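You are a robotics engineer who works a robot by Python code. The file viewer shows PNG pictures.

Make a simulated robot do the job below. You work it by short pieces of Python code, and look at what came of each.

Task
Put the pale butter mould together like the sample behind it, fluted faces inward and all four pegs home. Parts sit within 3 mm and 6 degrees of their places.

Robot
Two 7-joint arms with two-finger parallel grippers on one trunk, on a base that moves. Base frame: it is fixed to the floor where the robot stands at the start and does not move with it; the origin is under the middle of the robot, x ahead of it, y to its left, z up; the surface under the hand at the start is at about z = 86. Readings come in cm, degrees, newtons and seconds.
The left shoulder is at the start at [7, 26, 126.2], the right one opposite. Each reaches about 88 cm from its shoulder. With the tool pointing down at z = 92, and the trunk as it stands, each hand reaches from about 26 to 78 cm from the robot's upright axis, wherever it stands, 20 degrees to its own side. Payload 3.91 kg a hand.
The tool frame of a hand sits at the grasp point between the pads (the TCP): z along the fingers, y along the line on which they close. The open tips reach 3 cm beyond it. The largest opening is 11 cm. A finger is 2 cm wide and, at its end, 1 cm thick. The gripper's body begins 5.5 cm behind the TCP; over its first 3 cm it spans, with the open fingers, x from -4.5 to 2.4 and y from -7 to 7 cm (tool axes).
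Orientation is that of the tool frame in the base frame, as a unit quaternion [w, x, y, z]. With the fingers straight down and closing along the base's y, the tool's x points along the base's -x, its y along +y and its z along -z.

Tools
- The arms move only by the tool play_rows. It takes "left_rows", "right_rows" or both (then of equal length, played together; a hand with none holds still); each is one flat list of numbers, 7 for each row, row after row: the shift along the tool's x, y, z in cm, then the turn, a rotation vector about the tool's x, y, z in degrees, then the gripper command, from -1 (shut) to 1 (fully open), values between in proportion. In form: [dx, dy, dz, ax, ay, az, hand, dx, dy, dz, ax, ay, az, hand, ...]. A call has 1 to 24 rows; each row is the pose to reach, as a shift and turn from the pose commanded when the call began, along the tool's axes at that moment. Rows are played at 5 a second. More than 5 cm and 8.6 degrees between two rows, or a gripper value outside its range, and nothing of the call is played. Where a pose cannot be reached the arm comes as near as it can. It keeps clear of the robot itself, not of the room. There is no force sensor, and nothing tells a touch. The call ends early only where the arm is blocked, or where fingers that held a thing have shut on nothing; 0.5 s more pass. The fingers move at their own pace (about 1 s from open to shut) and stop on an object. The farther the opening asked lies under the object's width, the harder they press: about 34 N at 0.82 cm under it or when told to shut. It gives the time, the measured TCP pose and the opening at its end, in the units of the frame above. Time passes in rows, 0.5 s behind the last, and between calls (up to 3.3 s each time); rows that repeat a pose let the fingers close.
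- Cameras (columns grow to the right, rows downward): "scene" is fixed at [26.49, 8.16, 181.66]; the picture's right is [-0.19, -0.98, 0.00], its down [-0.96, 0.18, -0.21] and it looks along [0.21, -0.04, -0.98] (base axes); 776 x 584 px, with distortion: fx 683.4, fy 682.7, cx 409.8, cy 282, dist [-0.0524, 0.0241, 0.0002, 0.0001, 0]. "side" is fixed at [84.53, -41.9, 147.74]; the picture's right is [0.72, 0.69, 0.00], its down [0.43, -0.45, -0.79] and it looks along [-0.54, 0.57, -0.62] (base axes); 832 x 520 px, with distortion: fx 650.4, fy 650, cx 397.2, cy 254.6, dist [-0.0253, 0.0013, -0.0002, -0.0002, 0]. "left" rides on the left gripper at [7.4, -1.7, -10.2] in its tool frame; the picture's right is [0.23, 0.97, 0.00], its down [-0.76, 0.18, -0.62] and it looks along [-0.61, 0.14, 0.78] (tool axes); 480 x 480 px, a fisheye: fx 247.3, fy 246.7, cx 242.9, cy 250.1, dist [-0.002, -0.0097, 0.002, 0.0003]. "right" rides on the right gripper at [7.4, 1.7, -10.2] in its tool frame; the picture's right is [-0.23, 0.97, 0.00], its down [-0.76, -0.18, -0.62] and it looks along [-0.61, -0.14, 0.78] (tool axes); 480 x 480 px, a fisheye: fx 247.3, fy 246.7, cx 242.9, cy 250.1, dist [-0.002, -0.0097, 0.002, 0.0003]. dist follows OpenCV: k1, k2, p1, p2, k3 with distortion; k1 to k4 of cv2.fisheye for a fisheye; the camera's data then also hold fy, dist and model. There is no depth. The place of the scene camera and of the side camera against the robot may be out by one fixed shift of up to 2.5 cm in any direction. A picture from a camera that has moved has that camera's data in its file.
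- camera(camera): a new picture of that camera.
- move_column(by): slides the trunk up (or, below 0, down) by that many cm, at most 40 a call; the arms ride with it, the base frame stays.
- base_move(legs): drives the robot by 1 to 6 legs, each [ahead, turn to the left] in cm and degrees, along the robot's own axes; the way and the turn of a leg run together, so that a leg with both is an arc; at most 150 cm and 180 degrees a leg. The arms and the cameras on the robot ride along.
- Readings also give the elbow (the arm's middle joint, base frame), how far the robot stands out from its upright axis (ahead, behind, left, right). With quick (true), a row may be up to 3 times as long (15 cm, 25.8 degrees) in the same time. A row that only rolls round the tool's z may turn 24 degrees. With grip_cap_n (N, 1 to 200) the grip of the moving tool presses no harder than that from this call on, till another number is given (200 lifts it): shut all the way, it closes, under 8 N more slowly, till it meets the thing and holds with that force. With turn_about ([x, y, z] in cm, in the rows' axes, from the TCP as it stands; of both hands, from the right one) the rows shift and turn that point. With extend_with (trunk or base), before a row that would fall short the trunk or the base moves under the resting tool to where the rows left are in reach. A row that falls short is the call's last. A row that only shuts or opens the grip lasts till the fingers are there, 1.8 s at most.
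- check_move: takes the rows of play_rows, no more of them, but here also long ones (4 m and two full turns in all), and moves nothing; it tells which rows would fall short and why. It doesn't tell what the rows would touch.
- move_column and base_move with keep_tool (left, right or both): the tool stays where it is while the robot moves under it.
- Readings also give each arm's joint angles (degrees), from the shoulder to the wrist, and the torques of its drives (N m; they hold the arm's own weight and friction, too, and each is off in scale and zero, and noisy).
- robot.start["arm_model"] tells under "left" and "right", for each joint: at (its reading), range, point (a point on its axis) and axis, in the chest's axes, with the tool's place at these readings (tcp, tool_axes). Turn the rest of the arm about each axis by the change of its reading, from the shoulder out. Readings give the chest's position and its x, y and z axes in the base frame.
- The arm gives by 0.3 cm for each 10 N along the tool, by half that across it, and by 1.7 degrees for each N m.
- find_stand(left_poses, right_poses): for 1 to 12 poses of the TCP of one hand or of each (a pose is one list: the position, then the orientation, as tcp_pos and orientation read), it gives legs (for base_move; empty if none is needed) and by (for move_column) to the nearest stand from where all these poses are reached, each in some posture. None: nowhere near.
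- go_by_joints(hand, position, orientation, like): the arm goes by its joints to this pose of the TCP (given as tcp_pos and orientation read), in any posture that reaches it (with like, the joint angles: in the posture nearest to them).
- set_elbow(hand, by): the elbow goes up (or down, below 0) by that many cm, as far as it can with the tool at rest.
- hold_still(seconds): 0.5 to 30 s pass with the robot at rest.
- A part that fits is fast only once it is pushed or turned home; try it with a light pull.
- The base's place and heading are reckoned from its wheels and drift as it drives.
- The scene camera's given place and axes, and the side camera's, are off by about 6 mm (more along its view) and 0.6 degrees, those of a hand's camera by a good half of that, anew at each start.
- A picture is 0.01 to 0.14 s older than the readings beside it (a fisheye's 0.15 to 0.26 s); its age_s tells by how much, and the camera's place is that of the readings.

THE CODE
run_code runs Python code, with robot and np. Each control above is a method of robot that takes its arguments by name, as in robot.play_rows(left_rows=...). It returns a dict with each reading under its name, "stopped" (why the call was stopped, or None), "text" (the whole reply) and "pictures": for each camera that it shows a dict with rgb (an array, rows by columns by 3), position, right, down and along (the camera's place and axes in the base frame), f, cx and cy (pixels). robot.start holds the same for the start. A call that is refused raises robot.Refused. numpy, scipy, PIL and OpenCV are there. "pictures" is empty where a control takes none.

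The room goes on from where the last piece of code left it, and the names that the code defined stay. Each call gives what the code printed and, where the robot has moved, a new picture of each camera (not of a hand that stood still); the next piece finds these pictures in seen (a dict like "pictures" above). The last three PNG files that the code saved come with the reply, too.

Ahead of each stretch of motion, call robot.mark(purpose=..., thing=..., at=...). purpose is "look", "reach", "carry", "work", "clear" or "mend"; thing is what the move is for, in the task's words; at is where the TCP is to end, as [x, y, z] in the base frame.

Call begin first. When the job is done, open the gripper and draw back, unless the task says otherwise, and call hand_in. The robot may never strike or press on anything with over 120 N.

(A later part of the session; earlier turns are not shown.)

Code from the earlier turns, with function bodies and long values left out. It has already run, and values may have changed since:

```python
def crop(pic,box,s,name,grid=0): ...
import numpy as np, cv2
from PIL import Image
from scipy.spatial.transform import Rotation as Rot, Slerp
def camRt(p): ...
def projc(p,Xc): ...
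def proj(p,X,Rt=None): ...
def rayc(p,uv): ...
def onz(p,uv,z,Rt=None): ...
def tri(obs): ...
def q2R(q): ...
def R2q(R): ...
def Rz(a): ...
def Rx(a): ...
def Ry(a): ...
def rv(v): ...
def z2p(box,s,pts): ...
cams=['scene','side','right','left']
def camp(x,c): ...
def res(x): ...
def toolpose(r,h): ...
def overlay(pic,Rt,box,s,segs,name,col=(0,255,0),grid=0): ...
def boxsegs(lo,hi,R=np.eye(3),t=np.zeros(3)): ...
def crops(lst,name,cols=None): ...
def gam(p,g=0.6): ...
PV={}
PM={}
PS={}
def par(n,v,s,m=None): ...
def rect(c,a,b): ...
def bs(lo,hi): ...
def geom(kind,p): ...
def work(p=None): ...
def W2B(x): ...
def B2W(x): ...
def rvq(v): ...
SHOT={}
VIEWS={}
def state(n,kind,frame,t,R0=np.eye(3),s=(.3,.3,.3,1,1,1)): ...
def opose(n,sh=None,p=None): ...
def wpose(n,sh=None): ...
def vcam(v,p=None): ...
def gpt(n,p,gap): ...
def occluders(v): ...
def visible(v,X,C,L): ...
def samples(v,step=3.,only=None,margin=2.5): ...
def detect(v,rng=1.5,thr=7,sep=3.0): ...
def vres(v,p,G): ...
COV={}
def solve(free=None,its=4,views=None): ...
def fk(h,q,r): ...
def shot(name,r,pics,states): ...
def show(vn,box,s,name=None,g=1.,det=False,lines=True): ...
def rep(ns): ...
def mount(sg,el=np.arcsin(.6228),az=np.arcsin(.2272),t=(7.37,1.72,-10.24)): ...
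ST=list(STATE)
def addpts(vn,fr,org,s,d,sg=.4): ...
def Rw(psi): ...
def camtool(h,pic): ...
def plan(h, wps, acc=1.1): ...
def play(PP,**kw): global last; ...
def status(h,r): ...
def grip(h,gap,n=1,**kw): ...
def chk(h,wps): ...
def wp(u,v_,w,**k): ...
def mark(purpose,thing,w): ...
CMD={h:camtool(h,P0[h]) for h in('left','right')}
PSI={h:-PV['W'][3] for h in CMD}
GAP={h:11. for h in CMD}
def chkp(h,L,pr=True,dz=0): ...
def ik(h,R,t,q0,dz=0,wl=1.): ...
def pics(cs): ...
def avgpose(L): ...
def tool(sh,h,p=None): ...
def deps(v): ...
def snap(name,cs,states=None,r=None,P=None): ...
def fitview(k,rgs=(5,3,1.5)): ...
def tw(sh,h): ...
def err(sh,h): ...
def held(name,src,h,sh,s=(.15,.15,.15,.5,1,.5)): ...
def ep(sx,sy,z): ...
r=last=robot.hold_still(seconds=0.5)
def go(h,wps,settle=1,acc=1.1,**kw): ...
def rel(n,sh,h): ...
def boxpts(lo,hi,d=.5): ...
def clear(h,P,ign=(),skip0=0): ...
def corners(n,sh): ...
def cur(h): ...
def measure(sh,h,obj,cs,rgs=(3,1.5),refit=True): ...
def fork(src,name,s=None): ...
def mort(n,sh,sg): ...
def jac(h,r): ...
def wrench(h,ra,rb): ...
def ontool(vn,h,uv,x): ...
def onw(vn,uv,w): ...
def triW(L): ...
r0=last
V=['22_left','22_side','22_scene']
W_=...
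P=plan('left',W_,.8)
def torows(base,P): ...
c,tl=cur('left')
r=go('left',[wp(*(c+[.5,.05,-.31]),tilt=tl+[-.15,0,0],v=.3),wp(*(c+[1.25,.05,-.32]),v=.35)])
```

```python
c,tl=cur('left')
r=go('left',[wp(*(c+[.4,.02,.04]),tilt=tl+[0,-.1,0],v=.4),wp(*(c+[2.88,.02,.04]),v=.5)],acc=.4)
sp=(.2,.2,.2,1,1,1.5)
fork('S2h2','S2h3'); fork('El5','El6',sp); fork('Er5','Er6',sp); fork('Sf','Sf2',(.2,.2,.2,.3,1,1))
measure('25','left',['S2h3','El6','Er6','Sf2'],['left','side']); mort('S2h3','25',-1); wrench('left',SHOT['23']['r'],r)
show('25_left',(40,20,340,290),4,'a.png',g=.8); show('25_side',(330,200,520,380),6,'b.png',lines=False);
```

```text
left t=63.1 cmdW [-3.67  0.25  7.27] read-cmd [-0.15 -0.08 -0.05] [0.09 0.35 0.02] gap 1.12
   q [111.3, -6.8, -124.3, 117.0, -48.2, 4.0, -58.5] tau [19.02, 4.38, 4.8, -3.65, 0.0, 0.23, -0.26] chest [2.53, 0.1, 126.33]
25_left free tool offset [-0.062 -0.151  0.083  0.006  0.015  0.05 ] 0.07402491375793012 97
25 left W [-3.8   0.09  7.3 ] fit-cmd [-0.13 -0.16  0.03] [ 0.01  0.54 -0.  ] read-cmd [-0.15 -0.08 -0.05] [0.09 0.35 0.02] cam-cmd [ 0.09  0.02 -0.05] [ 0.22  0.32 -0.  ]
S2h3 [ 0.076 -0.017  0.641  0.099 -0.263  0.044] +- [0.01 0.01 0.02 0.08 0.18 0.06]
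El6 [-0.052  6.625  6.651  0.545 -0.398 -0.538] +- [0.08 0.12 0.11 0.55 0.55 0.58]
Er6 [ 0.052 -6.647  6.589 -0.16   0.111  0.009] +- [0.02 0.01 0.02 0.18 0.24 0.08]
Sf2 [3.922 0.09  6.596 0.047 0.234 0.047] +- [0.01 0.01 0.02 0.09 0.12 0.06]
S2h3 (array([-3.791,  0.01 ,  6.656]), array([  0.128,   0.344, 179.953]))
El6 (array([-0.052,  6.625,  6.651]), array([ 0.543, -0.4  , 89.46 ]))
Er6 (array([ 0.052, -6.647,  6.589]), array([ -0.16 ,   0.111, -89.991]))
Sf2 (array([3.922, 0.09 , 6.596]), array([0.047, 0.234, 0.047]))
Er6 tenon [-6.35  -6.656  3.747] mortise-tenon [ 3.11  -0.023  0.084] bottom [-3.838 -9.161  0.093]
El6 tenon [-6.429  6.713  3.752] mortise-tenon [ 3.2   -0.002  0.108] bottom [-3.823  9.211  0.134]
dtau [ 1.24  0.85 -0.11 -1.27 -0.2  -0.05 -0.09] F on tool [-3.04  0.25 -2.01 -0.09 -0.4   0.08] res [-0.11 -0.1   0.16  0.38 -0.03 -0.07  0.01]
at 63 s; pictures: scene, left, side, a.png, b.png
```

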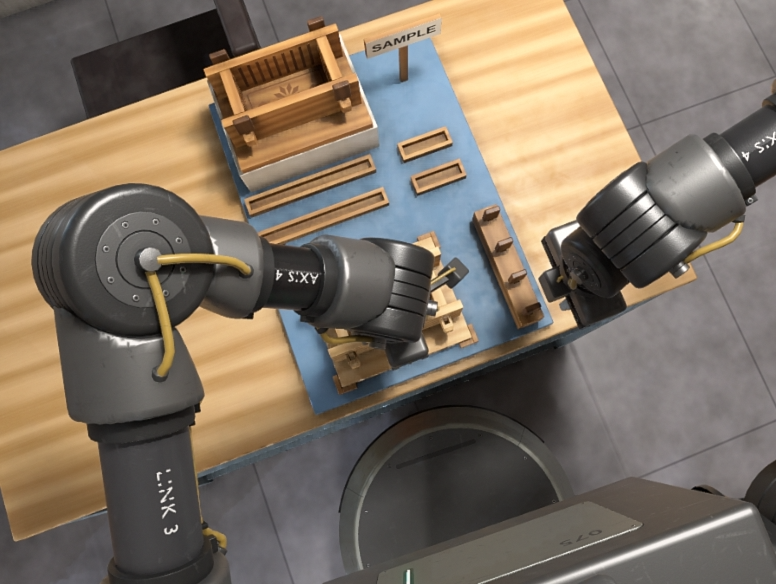

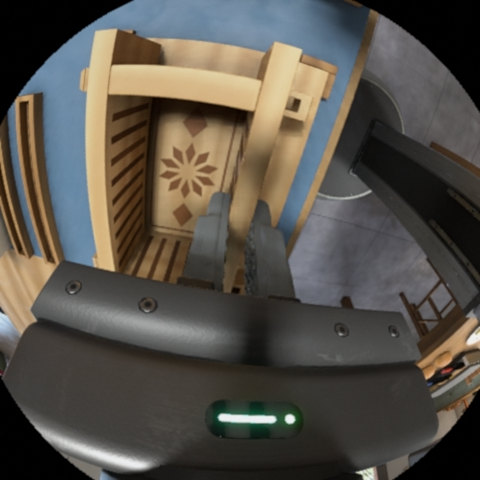

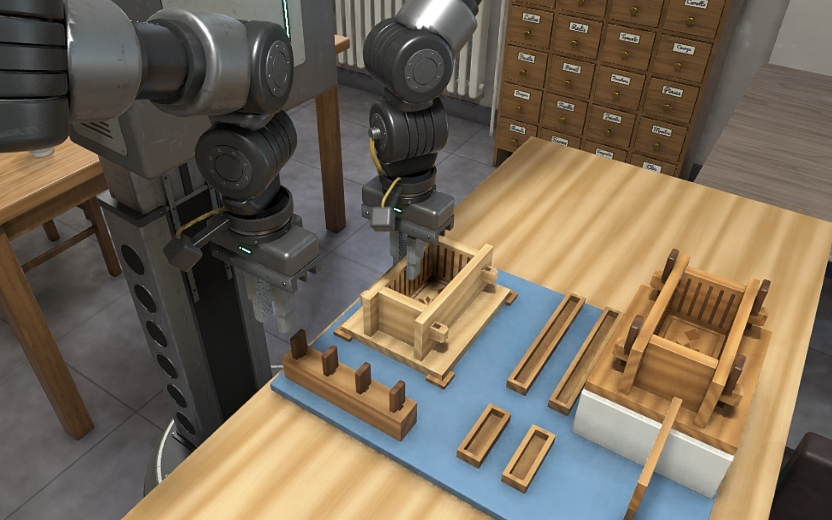

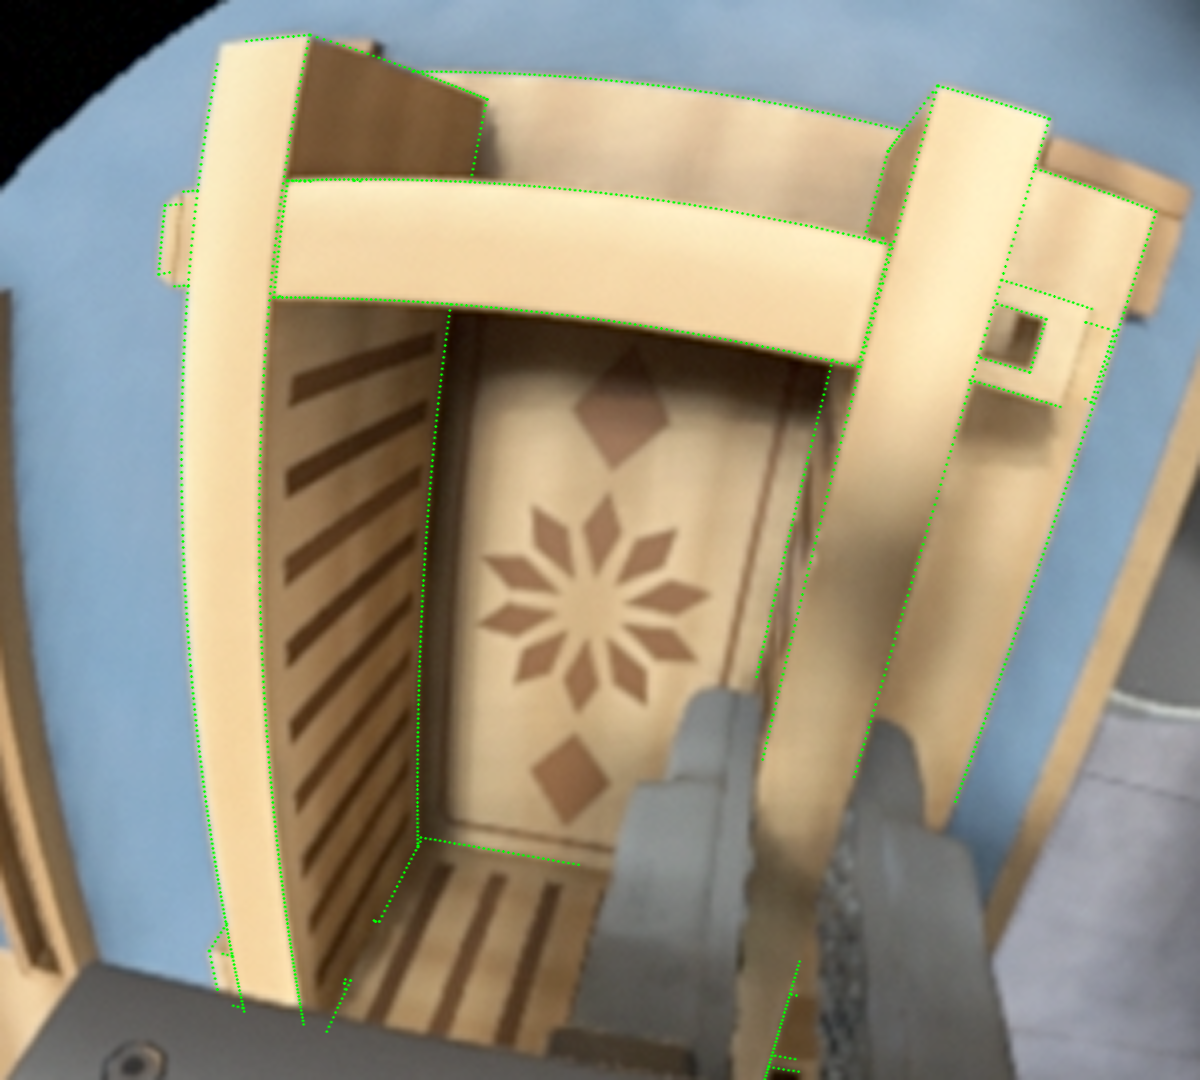

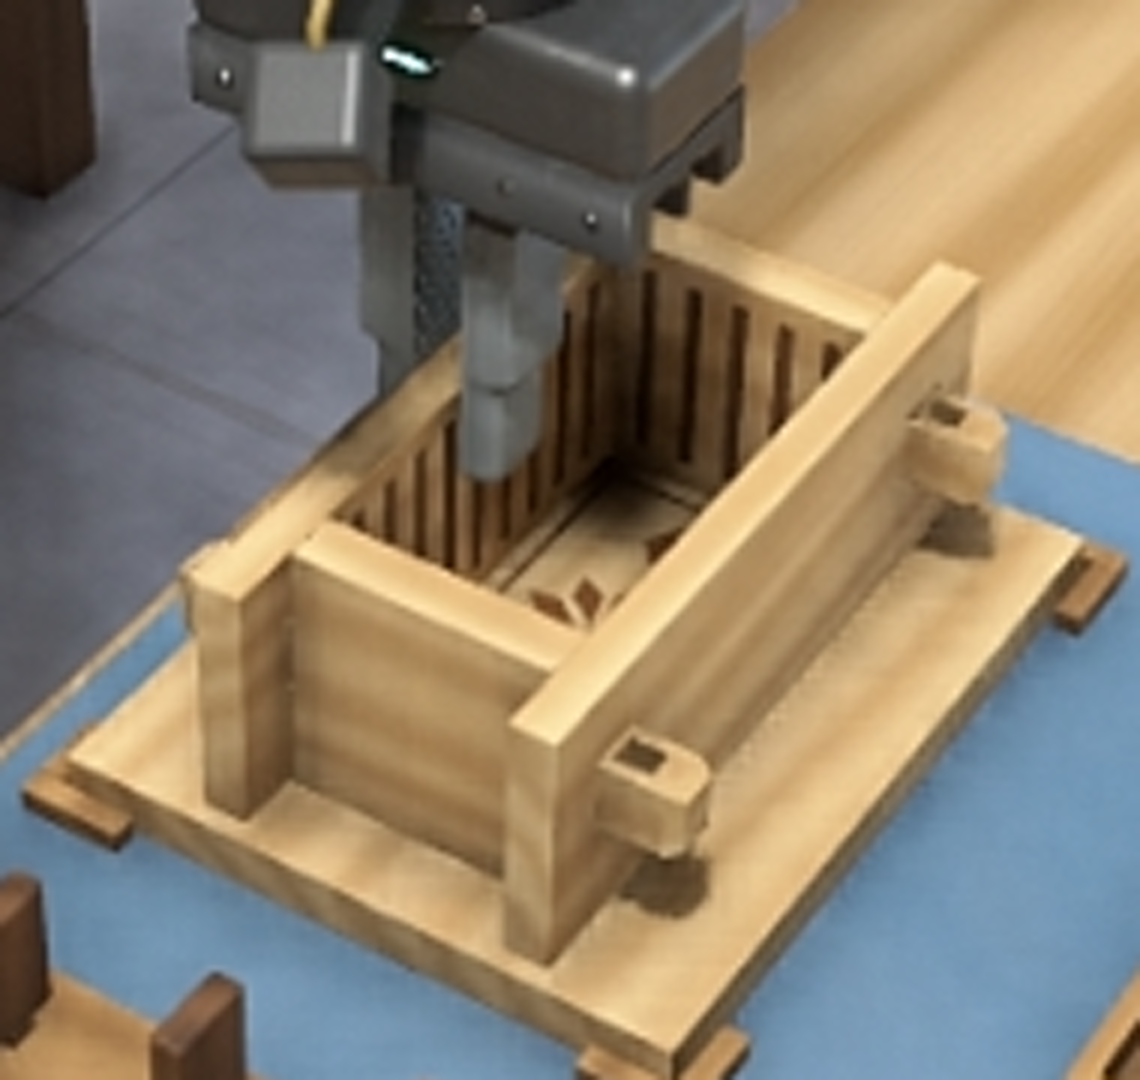

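```python
mark('clear','near side board',(0,31,18))
r=grip('left',2.8)
state('Sn','S','W',(-3.8,.01,6.56),Rz(180),s=(.2,.2,.2,.3,1,1)); ST[ST.index('S2h3')]='Sn'
c,tl=cur('left'); e=PV['P1'][:3]; rep(['P1','P2','P3','P4','dP','R'])
WL=[wp(c[0],c[1],9.6,v=1.8),wp(c[0],c[1],13.5,v=3,r=3),wp(0,31,18,v=4.2)]
WR=[wp(e[0]+.04,e[1]+.03,11.2,tilt=(0,0,0),r=1.5,v=1.2),wp(e[0]+.04,e[1]+.03,9.3,v=.8)]
PR,PL=plan('right',WR,.5),plan('left',WL)
b1=clear('right',PR); b2=clear('left',PL)
PR=[(CMD['right'][0],CMD['right'][1],GAP['right'],PSI['right'])]*(len(PL)-len(PR))+PR+[PR[-1]]; PL+=[PL[-1]]
t=robot.check_move(left_rows=torows(CMD['left'],PL),right_rows=torows(CMD['right'],PR))['text']; print(len(PL),t)
assert t.startswith('every') and min(v[0] for v in list(b1.values())+list(b2.values()))>.5
r=play({'left':PL,'right':PR})
snap('26',cams); V=['26_'+c for c in cams]
for n,m in(('El6','El7'),('Er6','Er7'),('Sf2','Sf3')): fork(n,m,(.2,.2,.2,.5,.5,1))
PV['El7']=np.array([.04,6.68,6.57,0,0,0]); PM['El7']=PV['El7'].copy(); SHOT['26']['states']=list(ST)
fitview('26_left',(4,2.5,1.5)); fitview('26_right',(4,2.5,1.5)); M=['El7','Er7','Sf3','Sn']
for rg in (2,1.3):
    for k in V: detect(VIEWS[k],{m:rg for m in M})
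    solve(M+['t_26_left','t_26_right'],3,V)
tw('26','left'); tw('26','right')
for m in M: print(m,wpose(m),COV[m].round(2))
rel('P1','26','right')
show('26_right',(40,100,340,310),4,'a.png',g=.7); show('26_scene',(290,230,490,410),6,'b.png');
```

```text
left t=63.9 cmdW [-3.67  0.25  7.27] read-cmd [-0.13 -0.08 -0.06] [ 0.05 -0.14  0.1 ] gap 2.79
   q [111.3, -6.8, -124.3, 117.3, -48.3, 3.3, -58.2] tau [18.67, 3.41, 4.94, -2.82, 0.19, 0.28, -0.19] chest [2.55, 0.11, 126.33]
P1 [ -7.436 -18.031   5.614   0.473   0.61    0.186] +- [0.01 0.02 0.02 0.35 0.32 0.77]
P2 [ -2.653 -18.005   5.606   0.322   0.729   0.098] +- [0.01 0.02 0.01 0.3  0.24 0.56]
P3 [  2.131 -18.004   5.607   0.276   0.403  -0.168] +- [0.01 0.02 0.01 0.25 0.19 0.37]
P4 [  6.856 -18.059   5.595   0.373   0.132  -1.191] +- [0.01 0.02 0.01 0.28 0.19 0.34]
dP [0.353 1.03  3.308 0.28  0.28  2.5  ] +- [0.   0.   0.01 0.1  0.1  0.5 ]
R [ -0.287 -17.998   2.221   0.002   0.008   0.038] +- [0.01 0.02 0.01 0.02 0.02 0.03]
7 rows; clearances [(('fing', 'P1'), (1.05, 7.0))]
13 rows; clearances [(('fing', 'Sn'), (0.69, 0.3))]
14 every row is in reach
left t=66.9 cmdW [-0. 31. 18.] read-cmd [-0.14 -0.07 -0.08] [-0.11 -0.12  0.1 ] gap 2.79
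   q [126.8, 48.4, -125.9, 133.2, -68.7, 12.2, -97.5] tau [14.65, -5.03, 5.51, -3.66, 0.12, 0.28, -0.18] chest [2.55, 0.17, 126.34]
right t=66.9 cmdW [ -7.4 -18.    9.3] read-cmd [-0.06  0.17  0.1 ] [ 0.16 -0.01  0.1 ] gap 2.42
   q [104.7, 21.1, -114.2, 139.2, -67.3, -4.9, 111.3] tau [14.18, 1.54, 6.47, 0.28, -0.29, 0.07, 0.01] chest [2.55, 0.17, 126.34]
Traceback (most recent call last):
  File "code47", line 17, in <module>
    fitview('26_left',(4,2.5,1.5)); fitview('26_right',(4,2.5,1.5)); M=['El7','Er7','Sf3','Sn']
    ~~~~~~~^^^^^^^^^^^^^^^^^^^^^^^
  File "code16", line 5, in fitview
    PS[key]=s0; print(k,'free tool offset',PV[key],v['rms'],v['n'])
                                                   ~^^^^^^^
KeyError: 'rms'
at 67 s; pictures: scene, right, left, side
```

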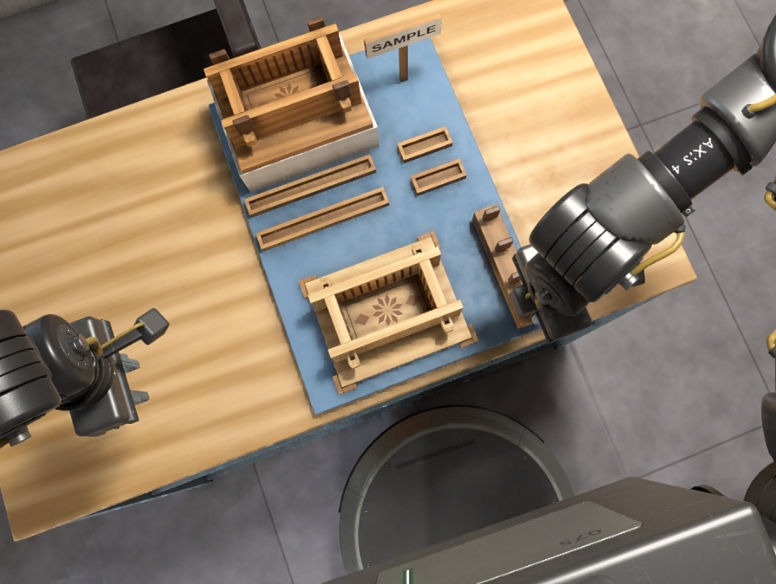

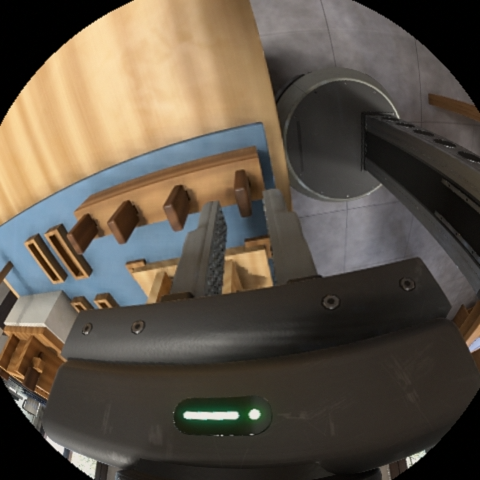

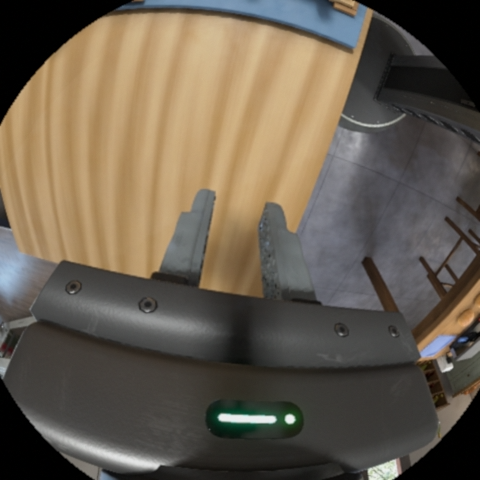

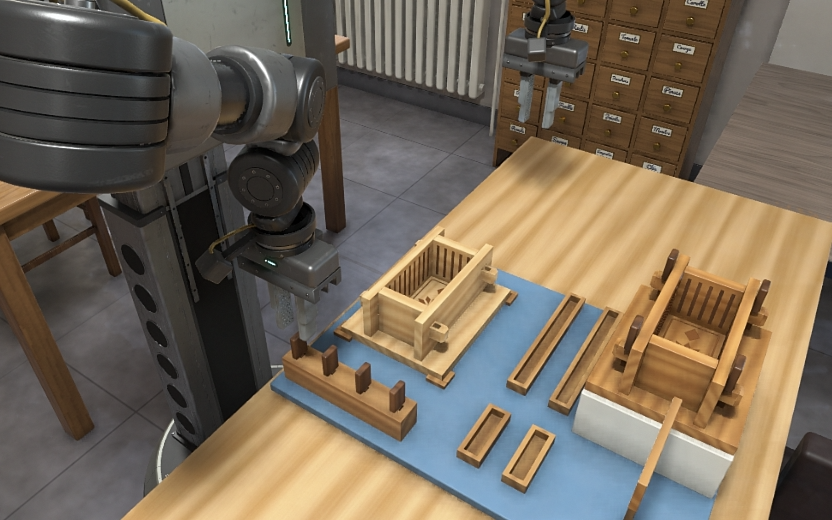

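```python
VIEWS.pop('26_left'); V=['26_right','26_side','26_scene']
fitview('26_right',(4,2.5,1.5)); M=['El7','Er7','Sf3','Sn']
for rg in (2,1.3):
    for k in V: detect(VIEWS[k],{m:rg for m in M})
    solve(M+['t_26_right'],3,V)
tw('26','right')
for m in M: print(m,wpose(m),COV[m].round(2))
rel('P1','26','right')
show('26_right',(100,130,320,290),6,'a.png',g=.7); show('26_scene',(290,230,490,410),6,'b.png');
crops([(gam(VIEWS['21_left']['pic'],.6),(345,145,480,290),6),(gam(VIEWS['7_right']['pic'],.6),(35,20,110,110),8)],'c.png')
```

```text
26_right free tool offset [-0.07  -0.111  0.055 -0.09  -0.094 -0.103] 0.1754767382760715 345
26 right W [ -7.53 -18.01   9.41] fit-cmd [-0.14 -0.01  0.11] [ 0.09 -0.01  0.06] read-cmd [-0.06  0.17  0.1 ] [ 0.16 -0.01  0.1 ] cam-cmd [-0.05 -0.03  0.05] [ 0.09 -0.13 -0.1 ]
El7 (array([0.033, 6.707, 6.54 ]), array([ 0.22 , -0.177, 90.18 ])) [0.02 0.02 0.02 0.4  0.34 0.39]
Er7 (array([ 0.056, -6.653,  6.571]), array([  0.146,   0.034, -89.834])) [0.02 0.01 0.02 0.32 0.29 0.26]
Sf3 (array([3.899, 0.07 , 6.595]), array([-0.062, -0.043,  0.124])) [0.01 0.01 0.02 0.11 0.13 0.06]
Sn (array([-3.819,  0.017,  6.606]), array([  -0.052,   -0.121, -179.854])) [0.01 0.01 0.02 0.12 0.13 0.06]
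P1 in tool [ 0.025 -0.098  3.801] [-0.622 -0.386 -0.126]
at 67 s; pictures: a.png, b.png, c.png
```

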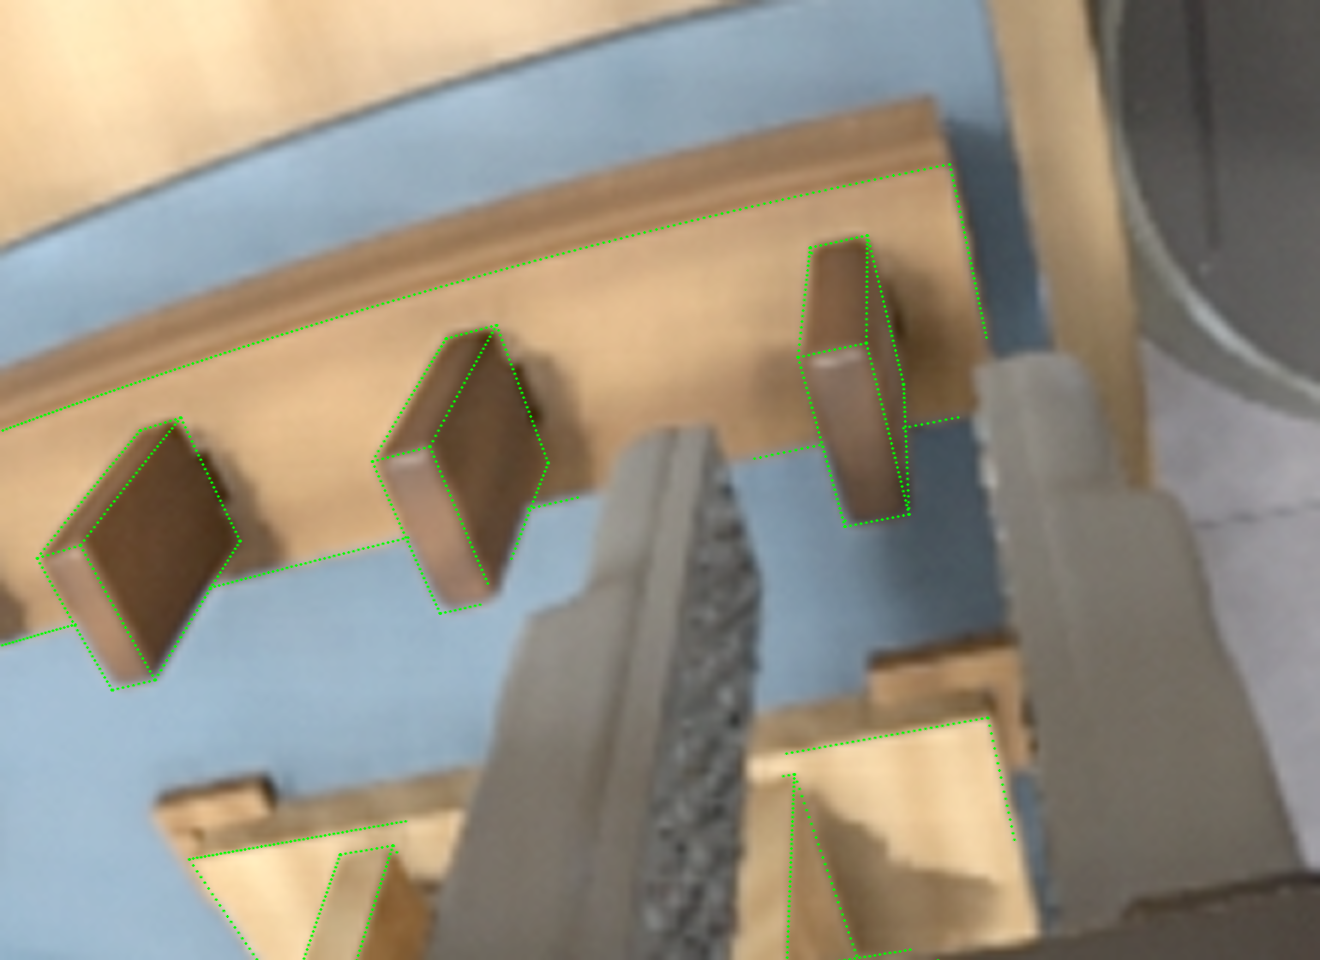

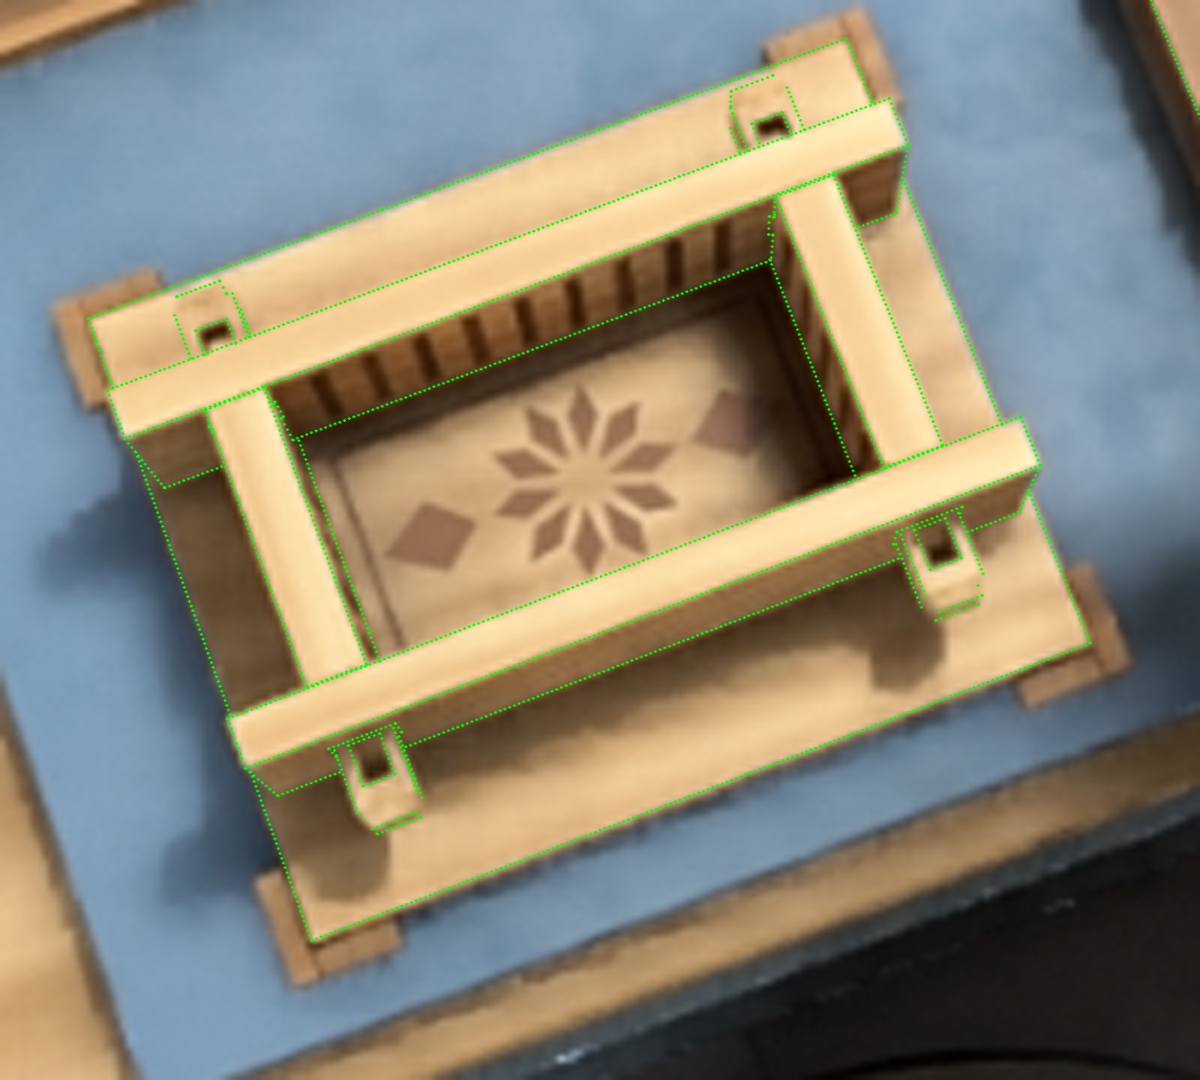

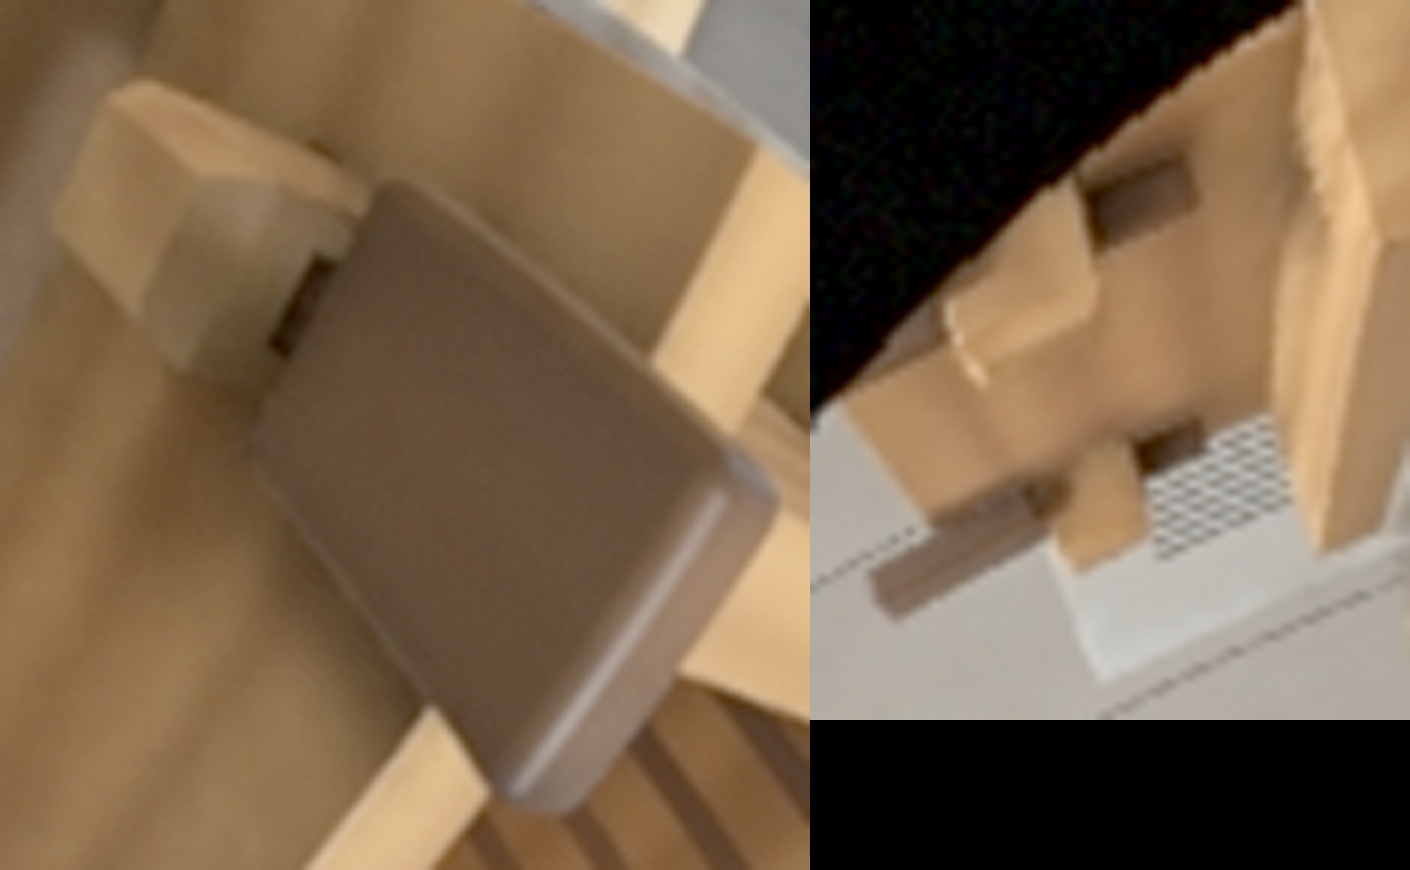

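```python
par('dP',[.35,1.03,3.39,.33,.27,3.0],[.02,.02,.03,.08,.08,.3])
def geom_P(p):
    t,w,h,sx,sy,l=p['dP']
    return np.array(bs((-t,-w,-h),(t,w,0))+bs((-sx,-sy,-h-l),(sx,sy,-h))),[((-t,-w,-h),(t,w,0)),((-sx,-sy,-h-l),(sx,sy,-h))]
_geom=geom
def geom(kind,p): return geom_P(p) if kind=='P' else _geom(kind,p)
for i in range(4):
    n='P%d'%(i+1); PM[n]=np.r_[PV[n][:3],0,0,0]; PS[n]=np.array([.2,.2,.02,.05,.2,2])
VV=[k for k in VIEWS if k.split('_')[0] in('6','7','9','10','11','12','15','26')]
for k in VV: detect(VIEWS[k],1.3)
solve(['P1','P2','P3','P4'],3,VV); rep(['P1','P2','P3','P4']); rel('P1','26','right')
def hole(n,sg):
    R,t=opose([x for x in ST if x.startswith(n)][0]); e=PV['dE']; return max([B2W(t+R@[0,s*e[8],-e[3]]) for s in(1,-1)],key=lambda a:a[0]*sg)
print([hole(n,s) for n in('Er','El') for s in(1,-1)])
def pick(n,sh,sh2):
    R,t=tool(sh,'right'); e=PV[n][:3]; c,tl=cur('right')
    d=np.array([e[0],e[1],7.38])-B2W(t); dr=Rot.from_matrix(Rw(-270)@R.T).as_rotvec(degrees=True)@work()[0]; print(d,dr)
    assert abs(d[:2]).max()<.4 and abs(dr).max()<.8
    go('right',[wp(*(c+d),tilt=tl+dr,v=.8)],settle=0)
    r=grip('right',0,2)
    snap(sh2,['right','side']); k=sh2+'_right'; VIEWS[k]['skip'].add(n); fitview(k,(3,1.5)); tw(sh2,'right'); rel(n,sh2,'right')
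    held(n+'h',n,'right',sh2,s=(.05,.02,.04,.2,.3,.5)); SHOT[sh2]['states']=list(ST); PV[n+'h']=PM[n+'h'].copy()
mark('reach','first peg',(PV['P1'][0],PV['P1'][1],7.4))
pick('P1','26','27')
show('27_right',(170,130,320,270),8,'a.png',g=.7);
```

```text
P1 [ -7.456 -18.008   5.612   0.002   0.109   0.158] +- [0.01 0.01 0.01 0.05 0.19 0.76]
P2 [ -2.664 -17.991   5.615   0.007   0.251   0.254] +- [0.01 0.01 0.01 0.05 0.17 0.6 ]
P3 [  2.127 -18.      5.619   0.009   0.249  -0.042] +- [0.01 0.01 0.01 0.05 0.15 0.4 ]
P4 [  6.846 -18.065   5.604   0.007   0.024  -1.13 ] +- [0.01 0.01 0.01 0.05 0.15 0.36]
P1 in tool [ 0.002 -0.078  3.803] [-0.122  0.086 -0.098]
[array([ 5.043, -6.633,  4.593]), array([-4.934, -6.662,  4.599]), array([5.027, 6.73 , 4.58 ]), array([-4.95 ,  6.698,  4.549])]
[ 0.079  0.004 -2.035] [-0.088  0.013 -0.06 ]
right t=67.9 cmdW [ -7.32 -18.     7.27] read-cmd [-0.1   0.08  0.14] [ 0.25 -0.03  0.16] gap 2.42
   q [101.5, 20.9, -115.5, 137.6, -67.4, -8.1, 109.7] tau [15.3, 1.7, 6.68, 0.67, -0.24, -0.02, -0.02] chest [2.56, 0.13, 126.34]
right t=68.9 cmdW [ -7.32 -18.     7.27] read-cmd [-0.08  0.09  0.13] [ 0.25 -0.03  0.16] gap 0.68
   q [101.4, 20.9, -115.5, 137.5, -67.4, -8.0, 109.7] tau [14.78, 0.44, 6.54, 0.66, -0.31, 0.03, -0.03] chest [2.54, 0.13, 126.34]
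27_right free tool offset [-0.001 -0.118 -0.025 -0.042  0.058 -0.056] 0.15437128279243187 301
27 right W [ -7.39 -18.06   7.35] fit-cmd [-0.07 -0.06  0.08] [0.11 0.02 0.14] read-cmd [-0.08  0.09  0.13] [ 0.25 -0.03  0.16] cam-cmd [-0.03  0.03  0.08] [ 0.22 -0.05  0.02]
P1 in tool [-0.048  0.063  1.734] [-0.076  0.016 -0.082]
at 69 s; pictures: scene, right, side, a.png
```

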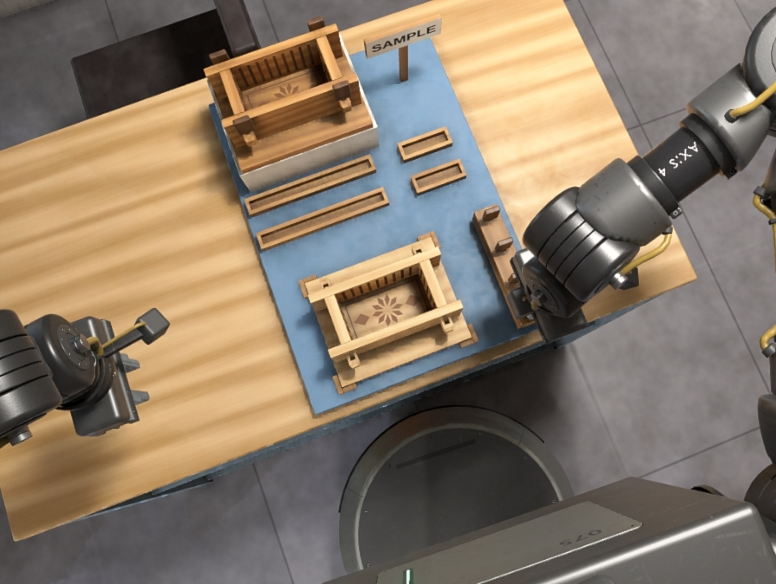

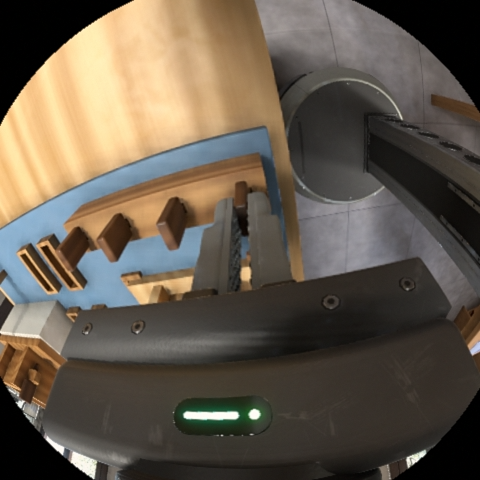

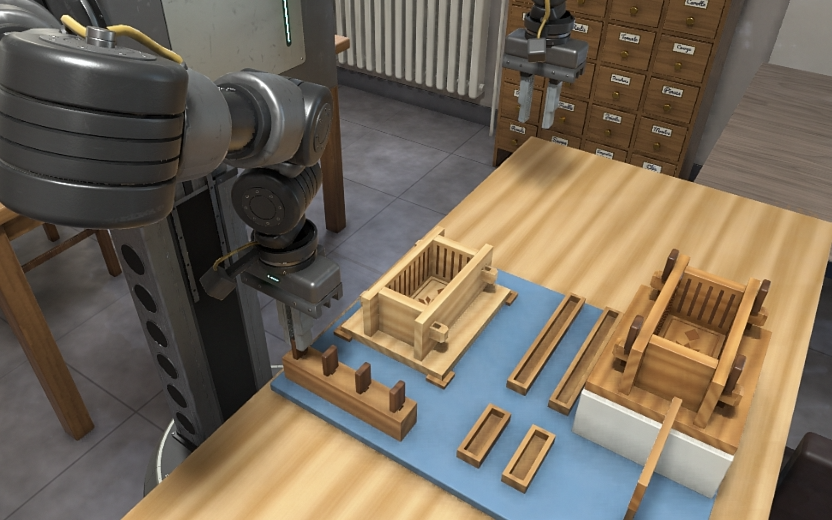

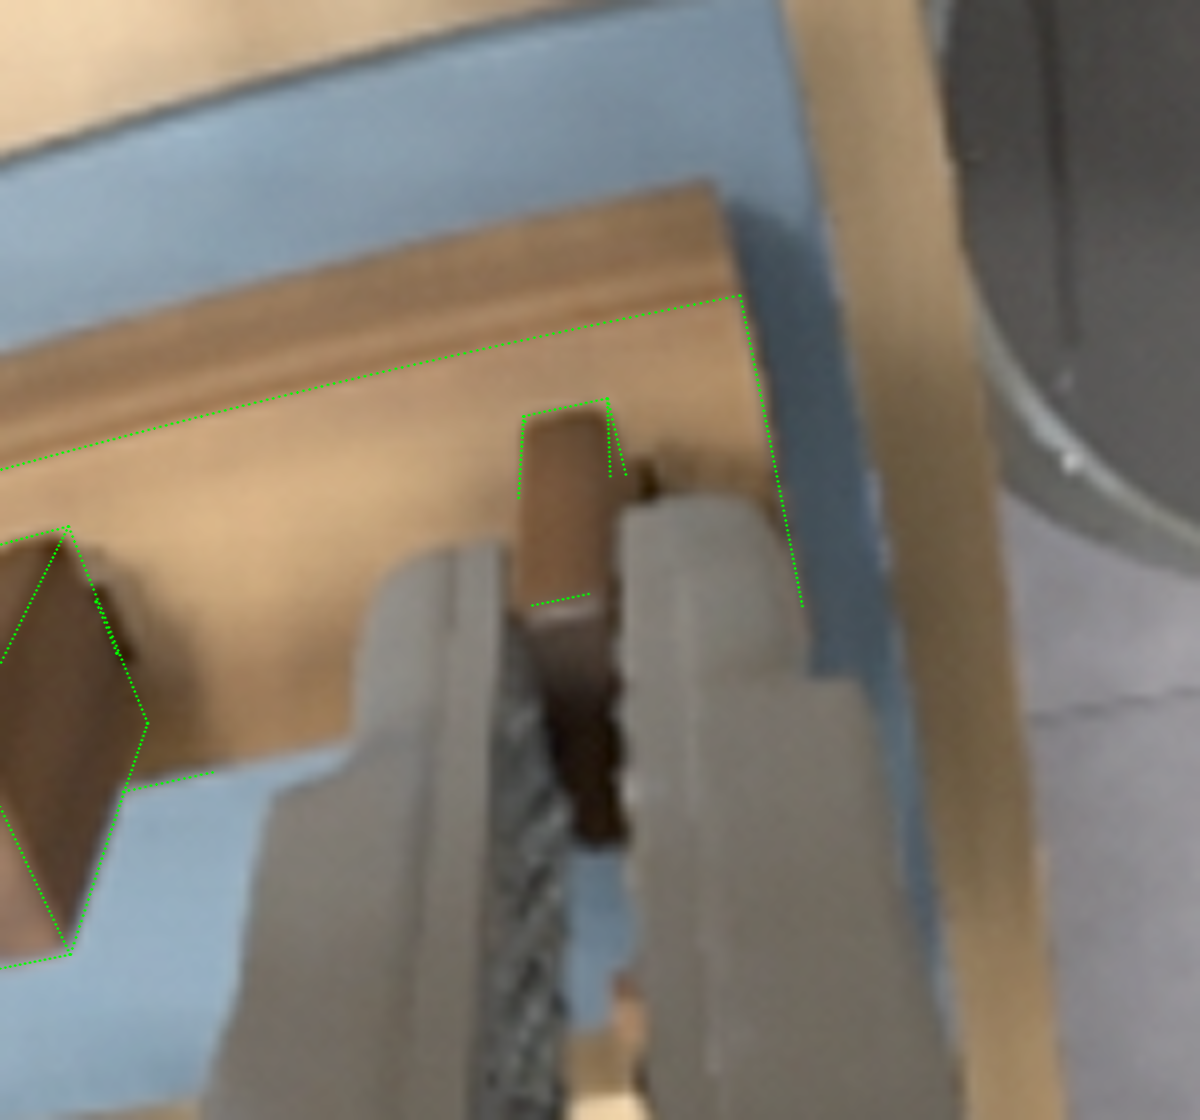

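```python
def carry(n,H,via,sh,off=(.07,.03,0),top=15.9):
    c,tl=cur('right'); sg=np.sign(H[0]); ph=PV[n]
    tg=np.array([H[0],H[1]+ph[0],H[2]+ph[2]+PV['dP'][2]+PV['dP'][5]+.5])+off
    W_=[wp(c[0],c[1],c[2]+3.5,v=1.1),wp(c[0],c[1],c[2]+5.2,v=2,r=1.5)]+[wp(*p,v=3,r=3) for p in via]+[wp(tg[0]+.35*sg,tg[1],top,v=3,r=1.),wp(*tg,v=.9)]
    b=clear('right',plan('right',W_,.8),skip0=15); chk('right',W_+[wp(*(tg-[0,0,3.7]))]); return W_,tg
H=hole('Er',1); W_,tg=carry('P1h',H,[(-3.5,-13.8,15.7)],'28'); print(tg)
```

```text
15 rows; clearances [(('P1h', 'Sf3'), (0.29, 15.0)), (('P1h', 'Er7'), (0.5, 15.0))]
17 rows
every row is in reach
[ 5.113 -6.651 13.216]
at 69 s; pictures: scene, side
```

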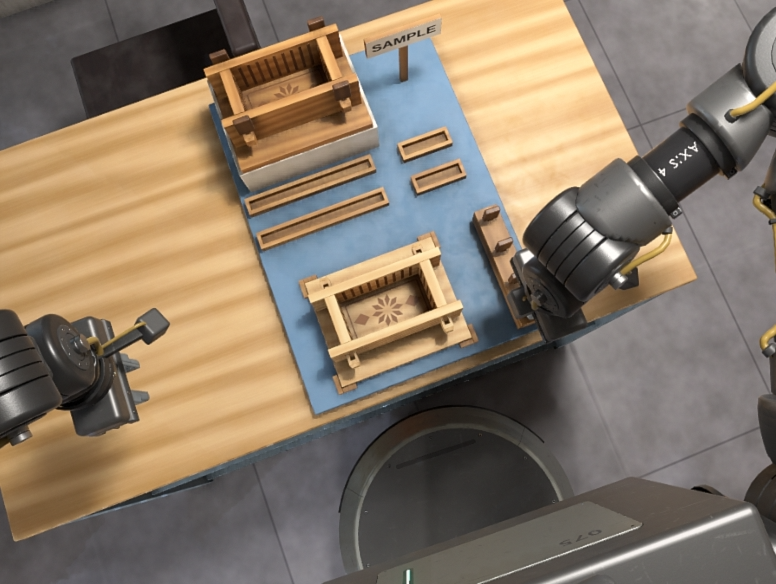

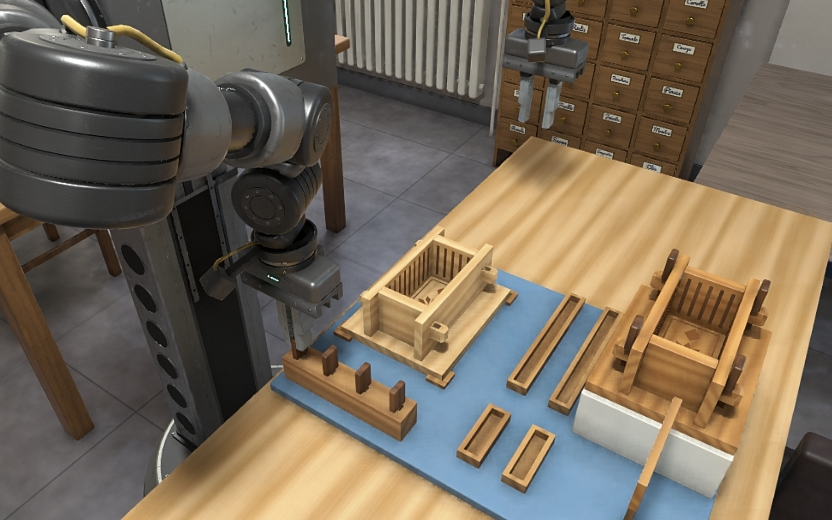

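```python
mark('carry','peg into the far right tenon',(H[0],H[1],9.72))
r=go('right',W_,acc=.8)
def pegview(sh,n,H):
    snap(sh,['right','side','scene']); k=sh+'_right'; VIEWS[k]['skip'].add(n); fitview(k,(4,2.5,1.5)); VIEWS[k]['skip'].remove(n); tw(sh,'right')
    R,t=opose(n,sh); tip=B2W(t+R@[0,0,-PV['dP'][2]-PV['dP'][5]]); print('peg',wpose(n,sh),'tip-hole',tip-H)
    ims=[]
    for l in (True,False):
        row=[]
        for c,s,hw in(('right',8,36),('side',8,36)):
            v=VIEWS[sh+'_'+c]; uv=proj(v['pic'],W2B(H+[0,0,2.5]),vcam(v))[0].astype(int); row.append(show(sh+'_'+c,(uv[0]-hw,uv[1]-hw,uv[0]+hw,uv[1]+hw),s,g=.7,lines=l))
        ims.append(np.hstack(row))
    Image.fromarray(np.vstack(ims)).save('a.png'); return tip-H
d=pegview('28','P1h',H)
```

```text
right t=72.2 cmdW [ 5.11 -6.65 13.22] read-cmd [-0.08  0.21 -0.07] [ 0.16 -0.1  -0.  ] gap 0.68
   q [108.2, 5.6, -111.4, 104.4, -66.6, 12.8, 95.2] tau [17.29, 3.14, 7.97, -1.4, -0.23, -0.02, -0.02] chest [2.55, 0.16, 126.27]
28_right free tool offset [ 0.015 -0.003  0.31  -0.054  0.077 -0.134] 0.20318452562709927 532
28 right W [ 5.04 -6.64 13.47] fit-cmd [-0.07  0.01  0.25] [0.02 0.01 0.09] read-cmd [-0.08  0.21 -0.07] [ 0.16 -0.1  -0.  ] cam-cmd [-0.1  -0.17 -0.05] [ 0.17 -0.02 -0.06]
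peg (array([ 5.04 , -6.595, 11.733]), array([-0.083,  0.022,  0.033])) tip-hole [-0.005  0.029  0.751]
at 72 s; pictures: scene, right, side, a.png
```

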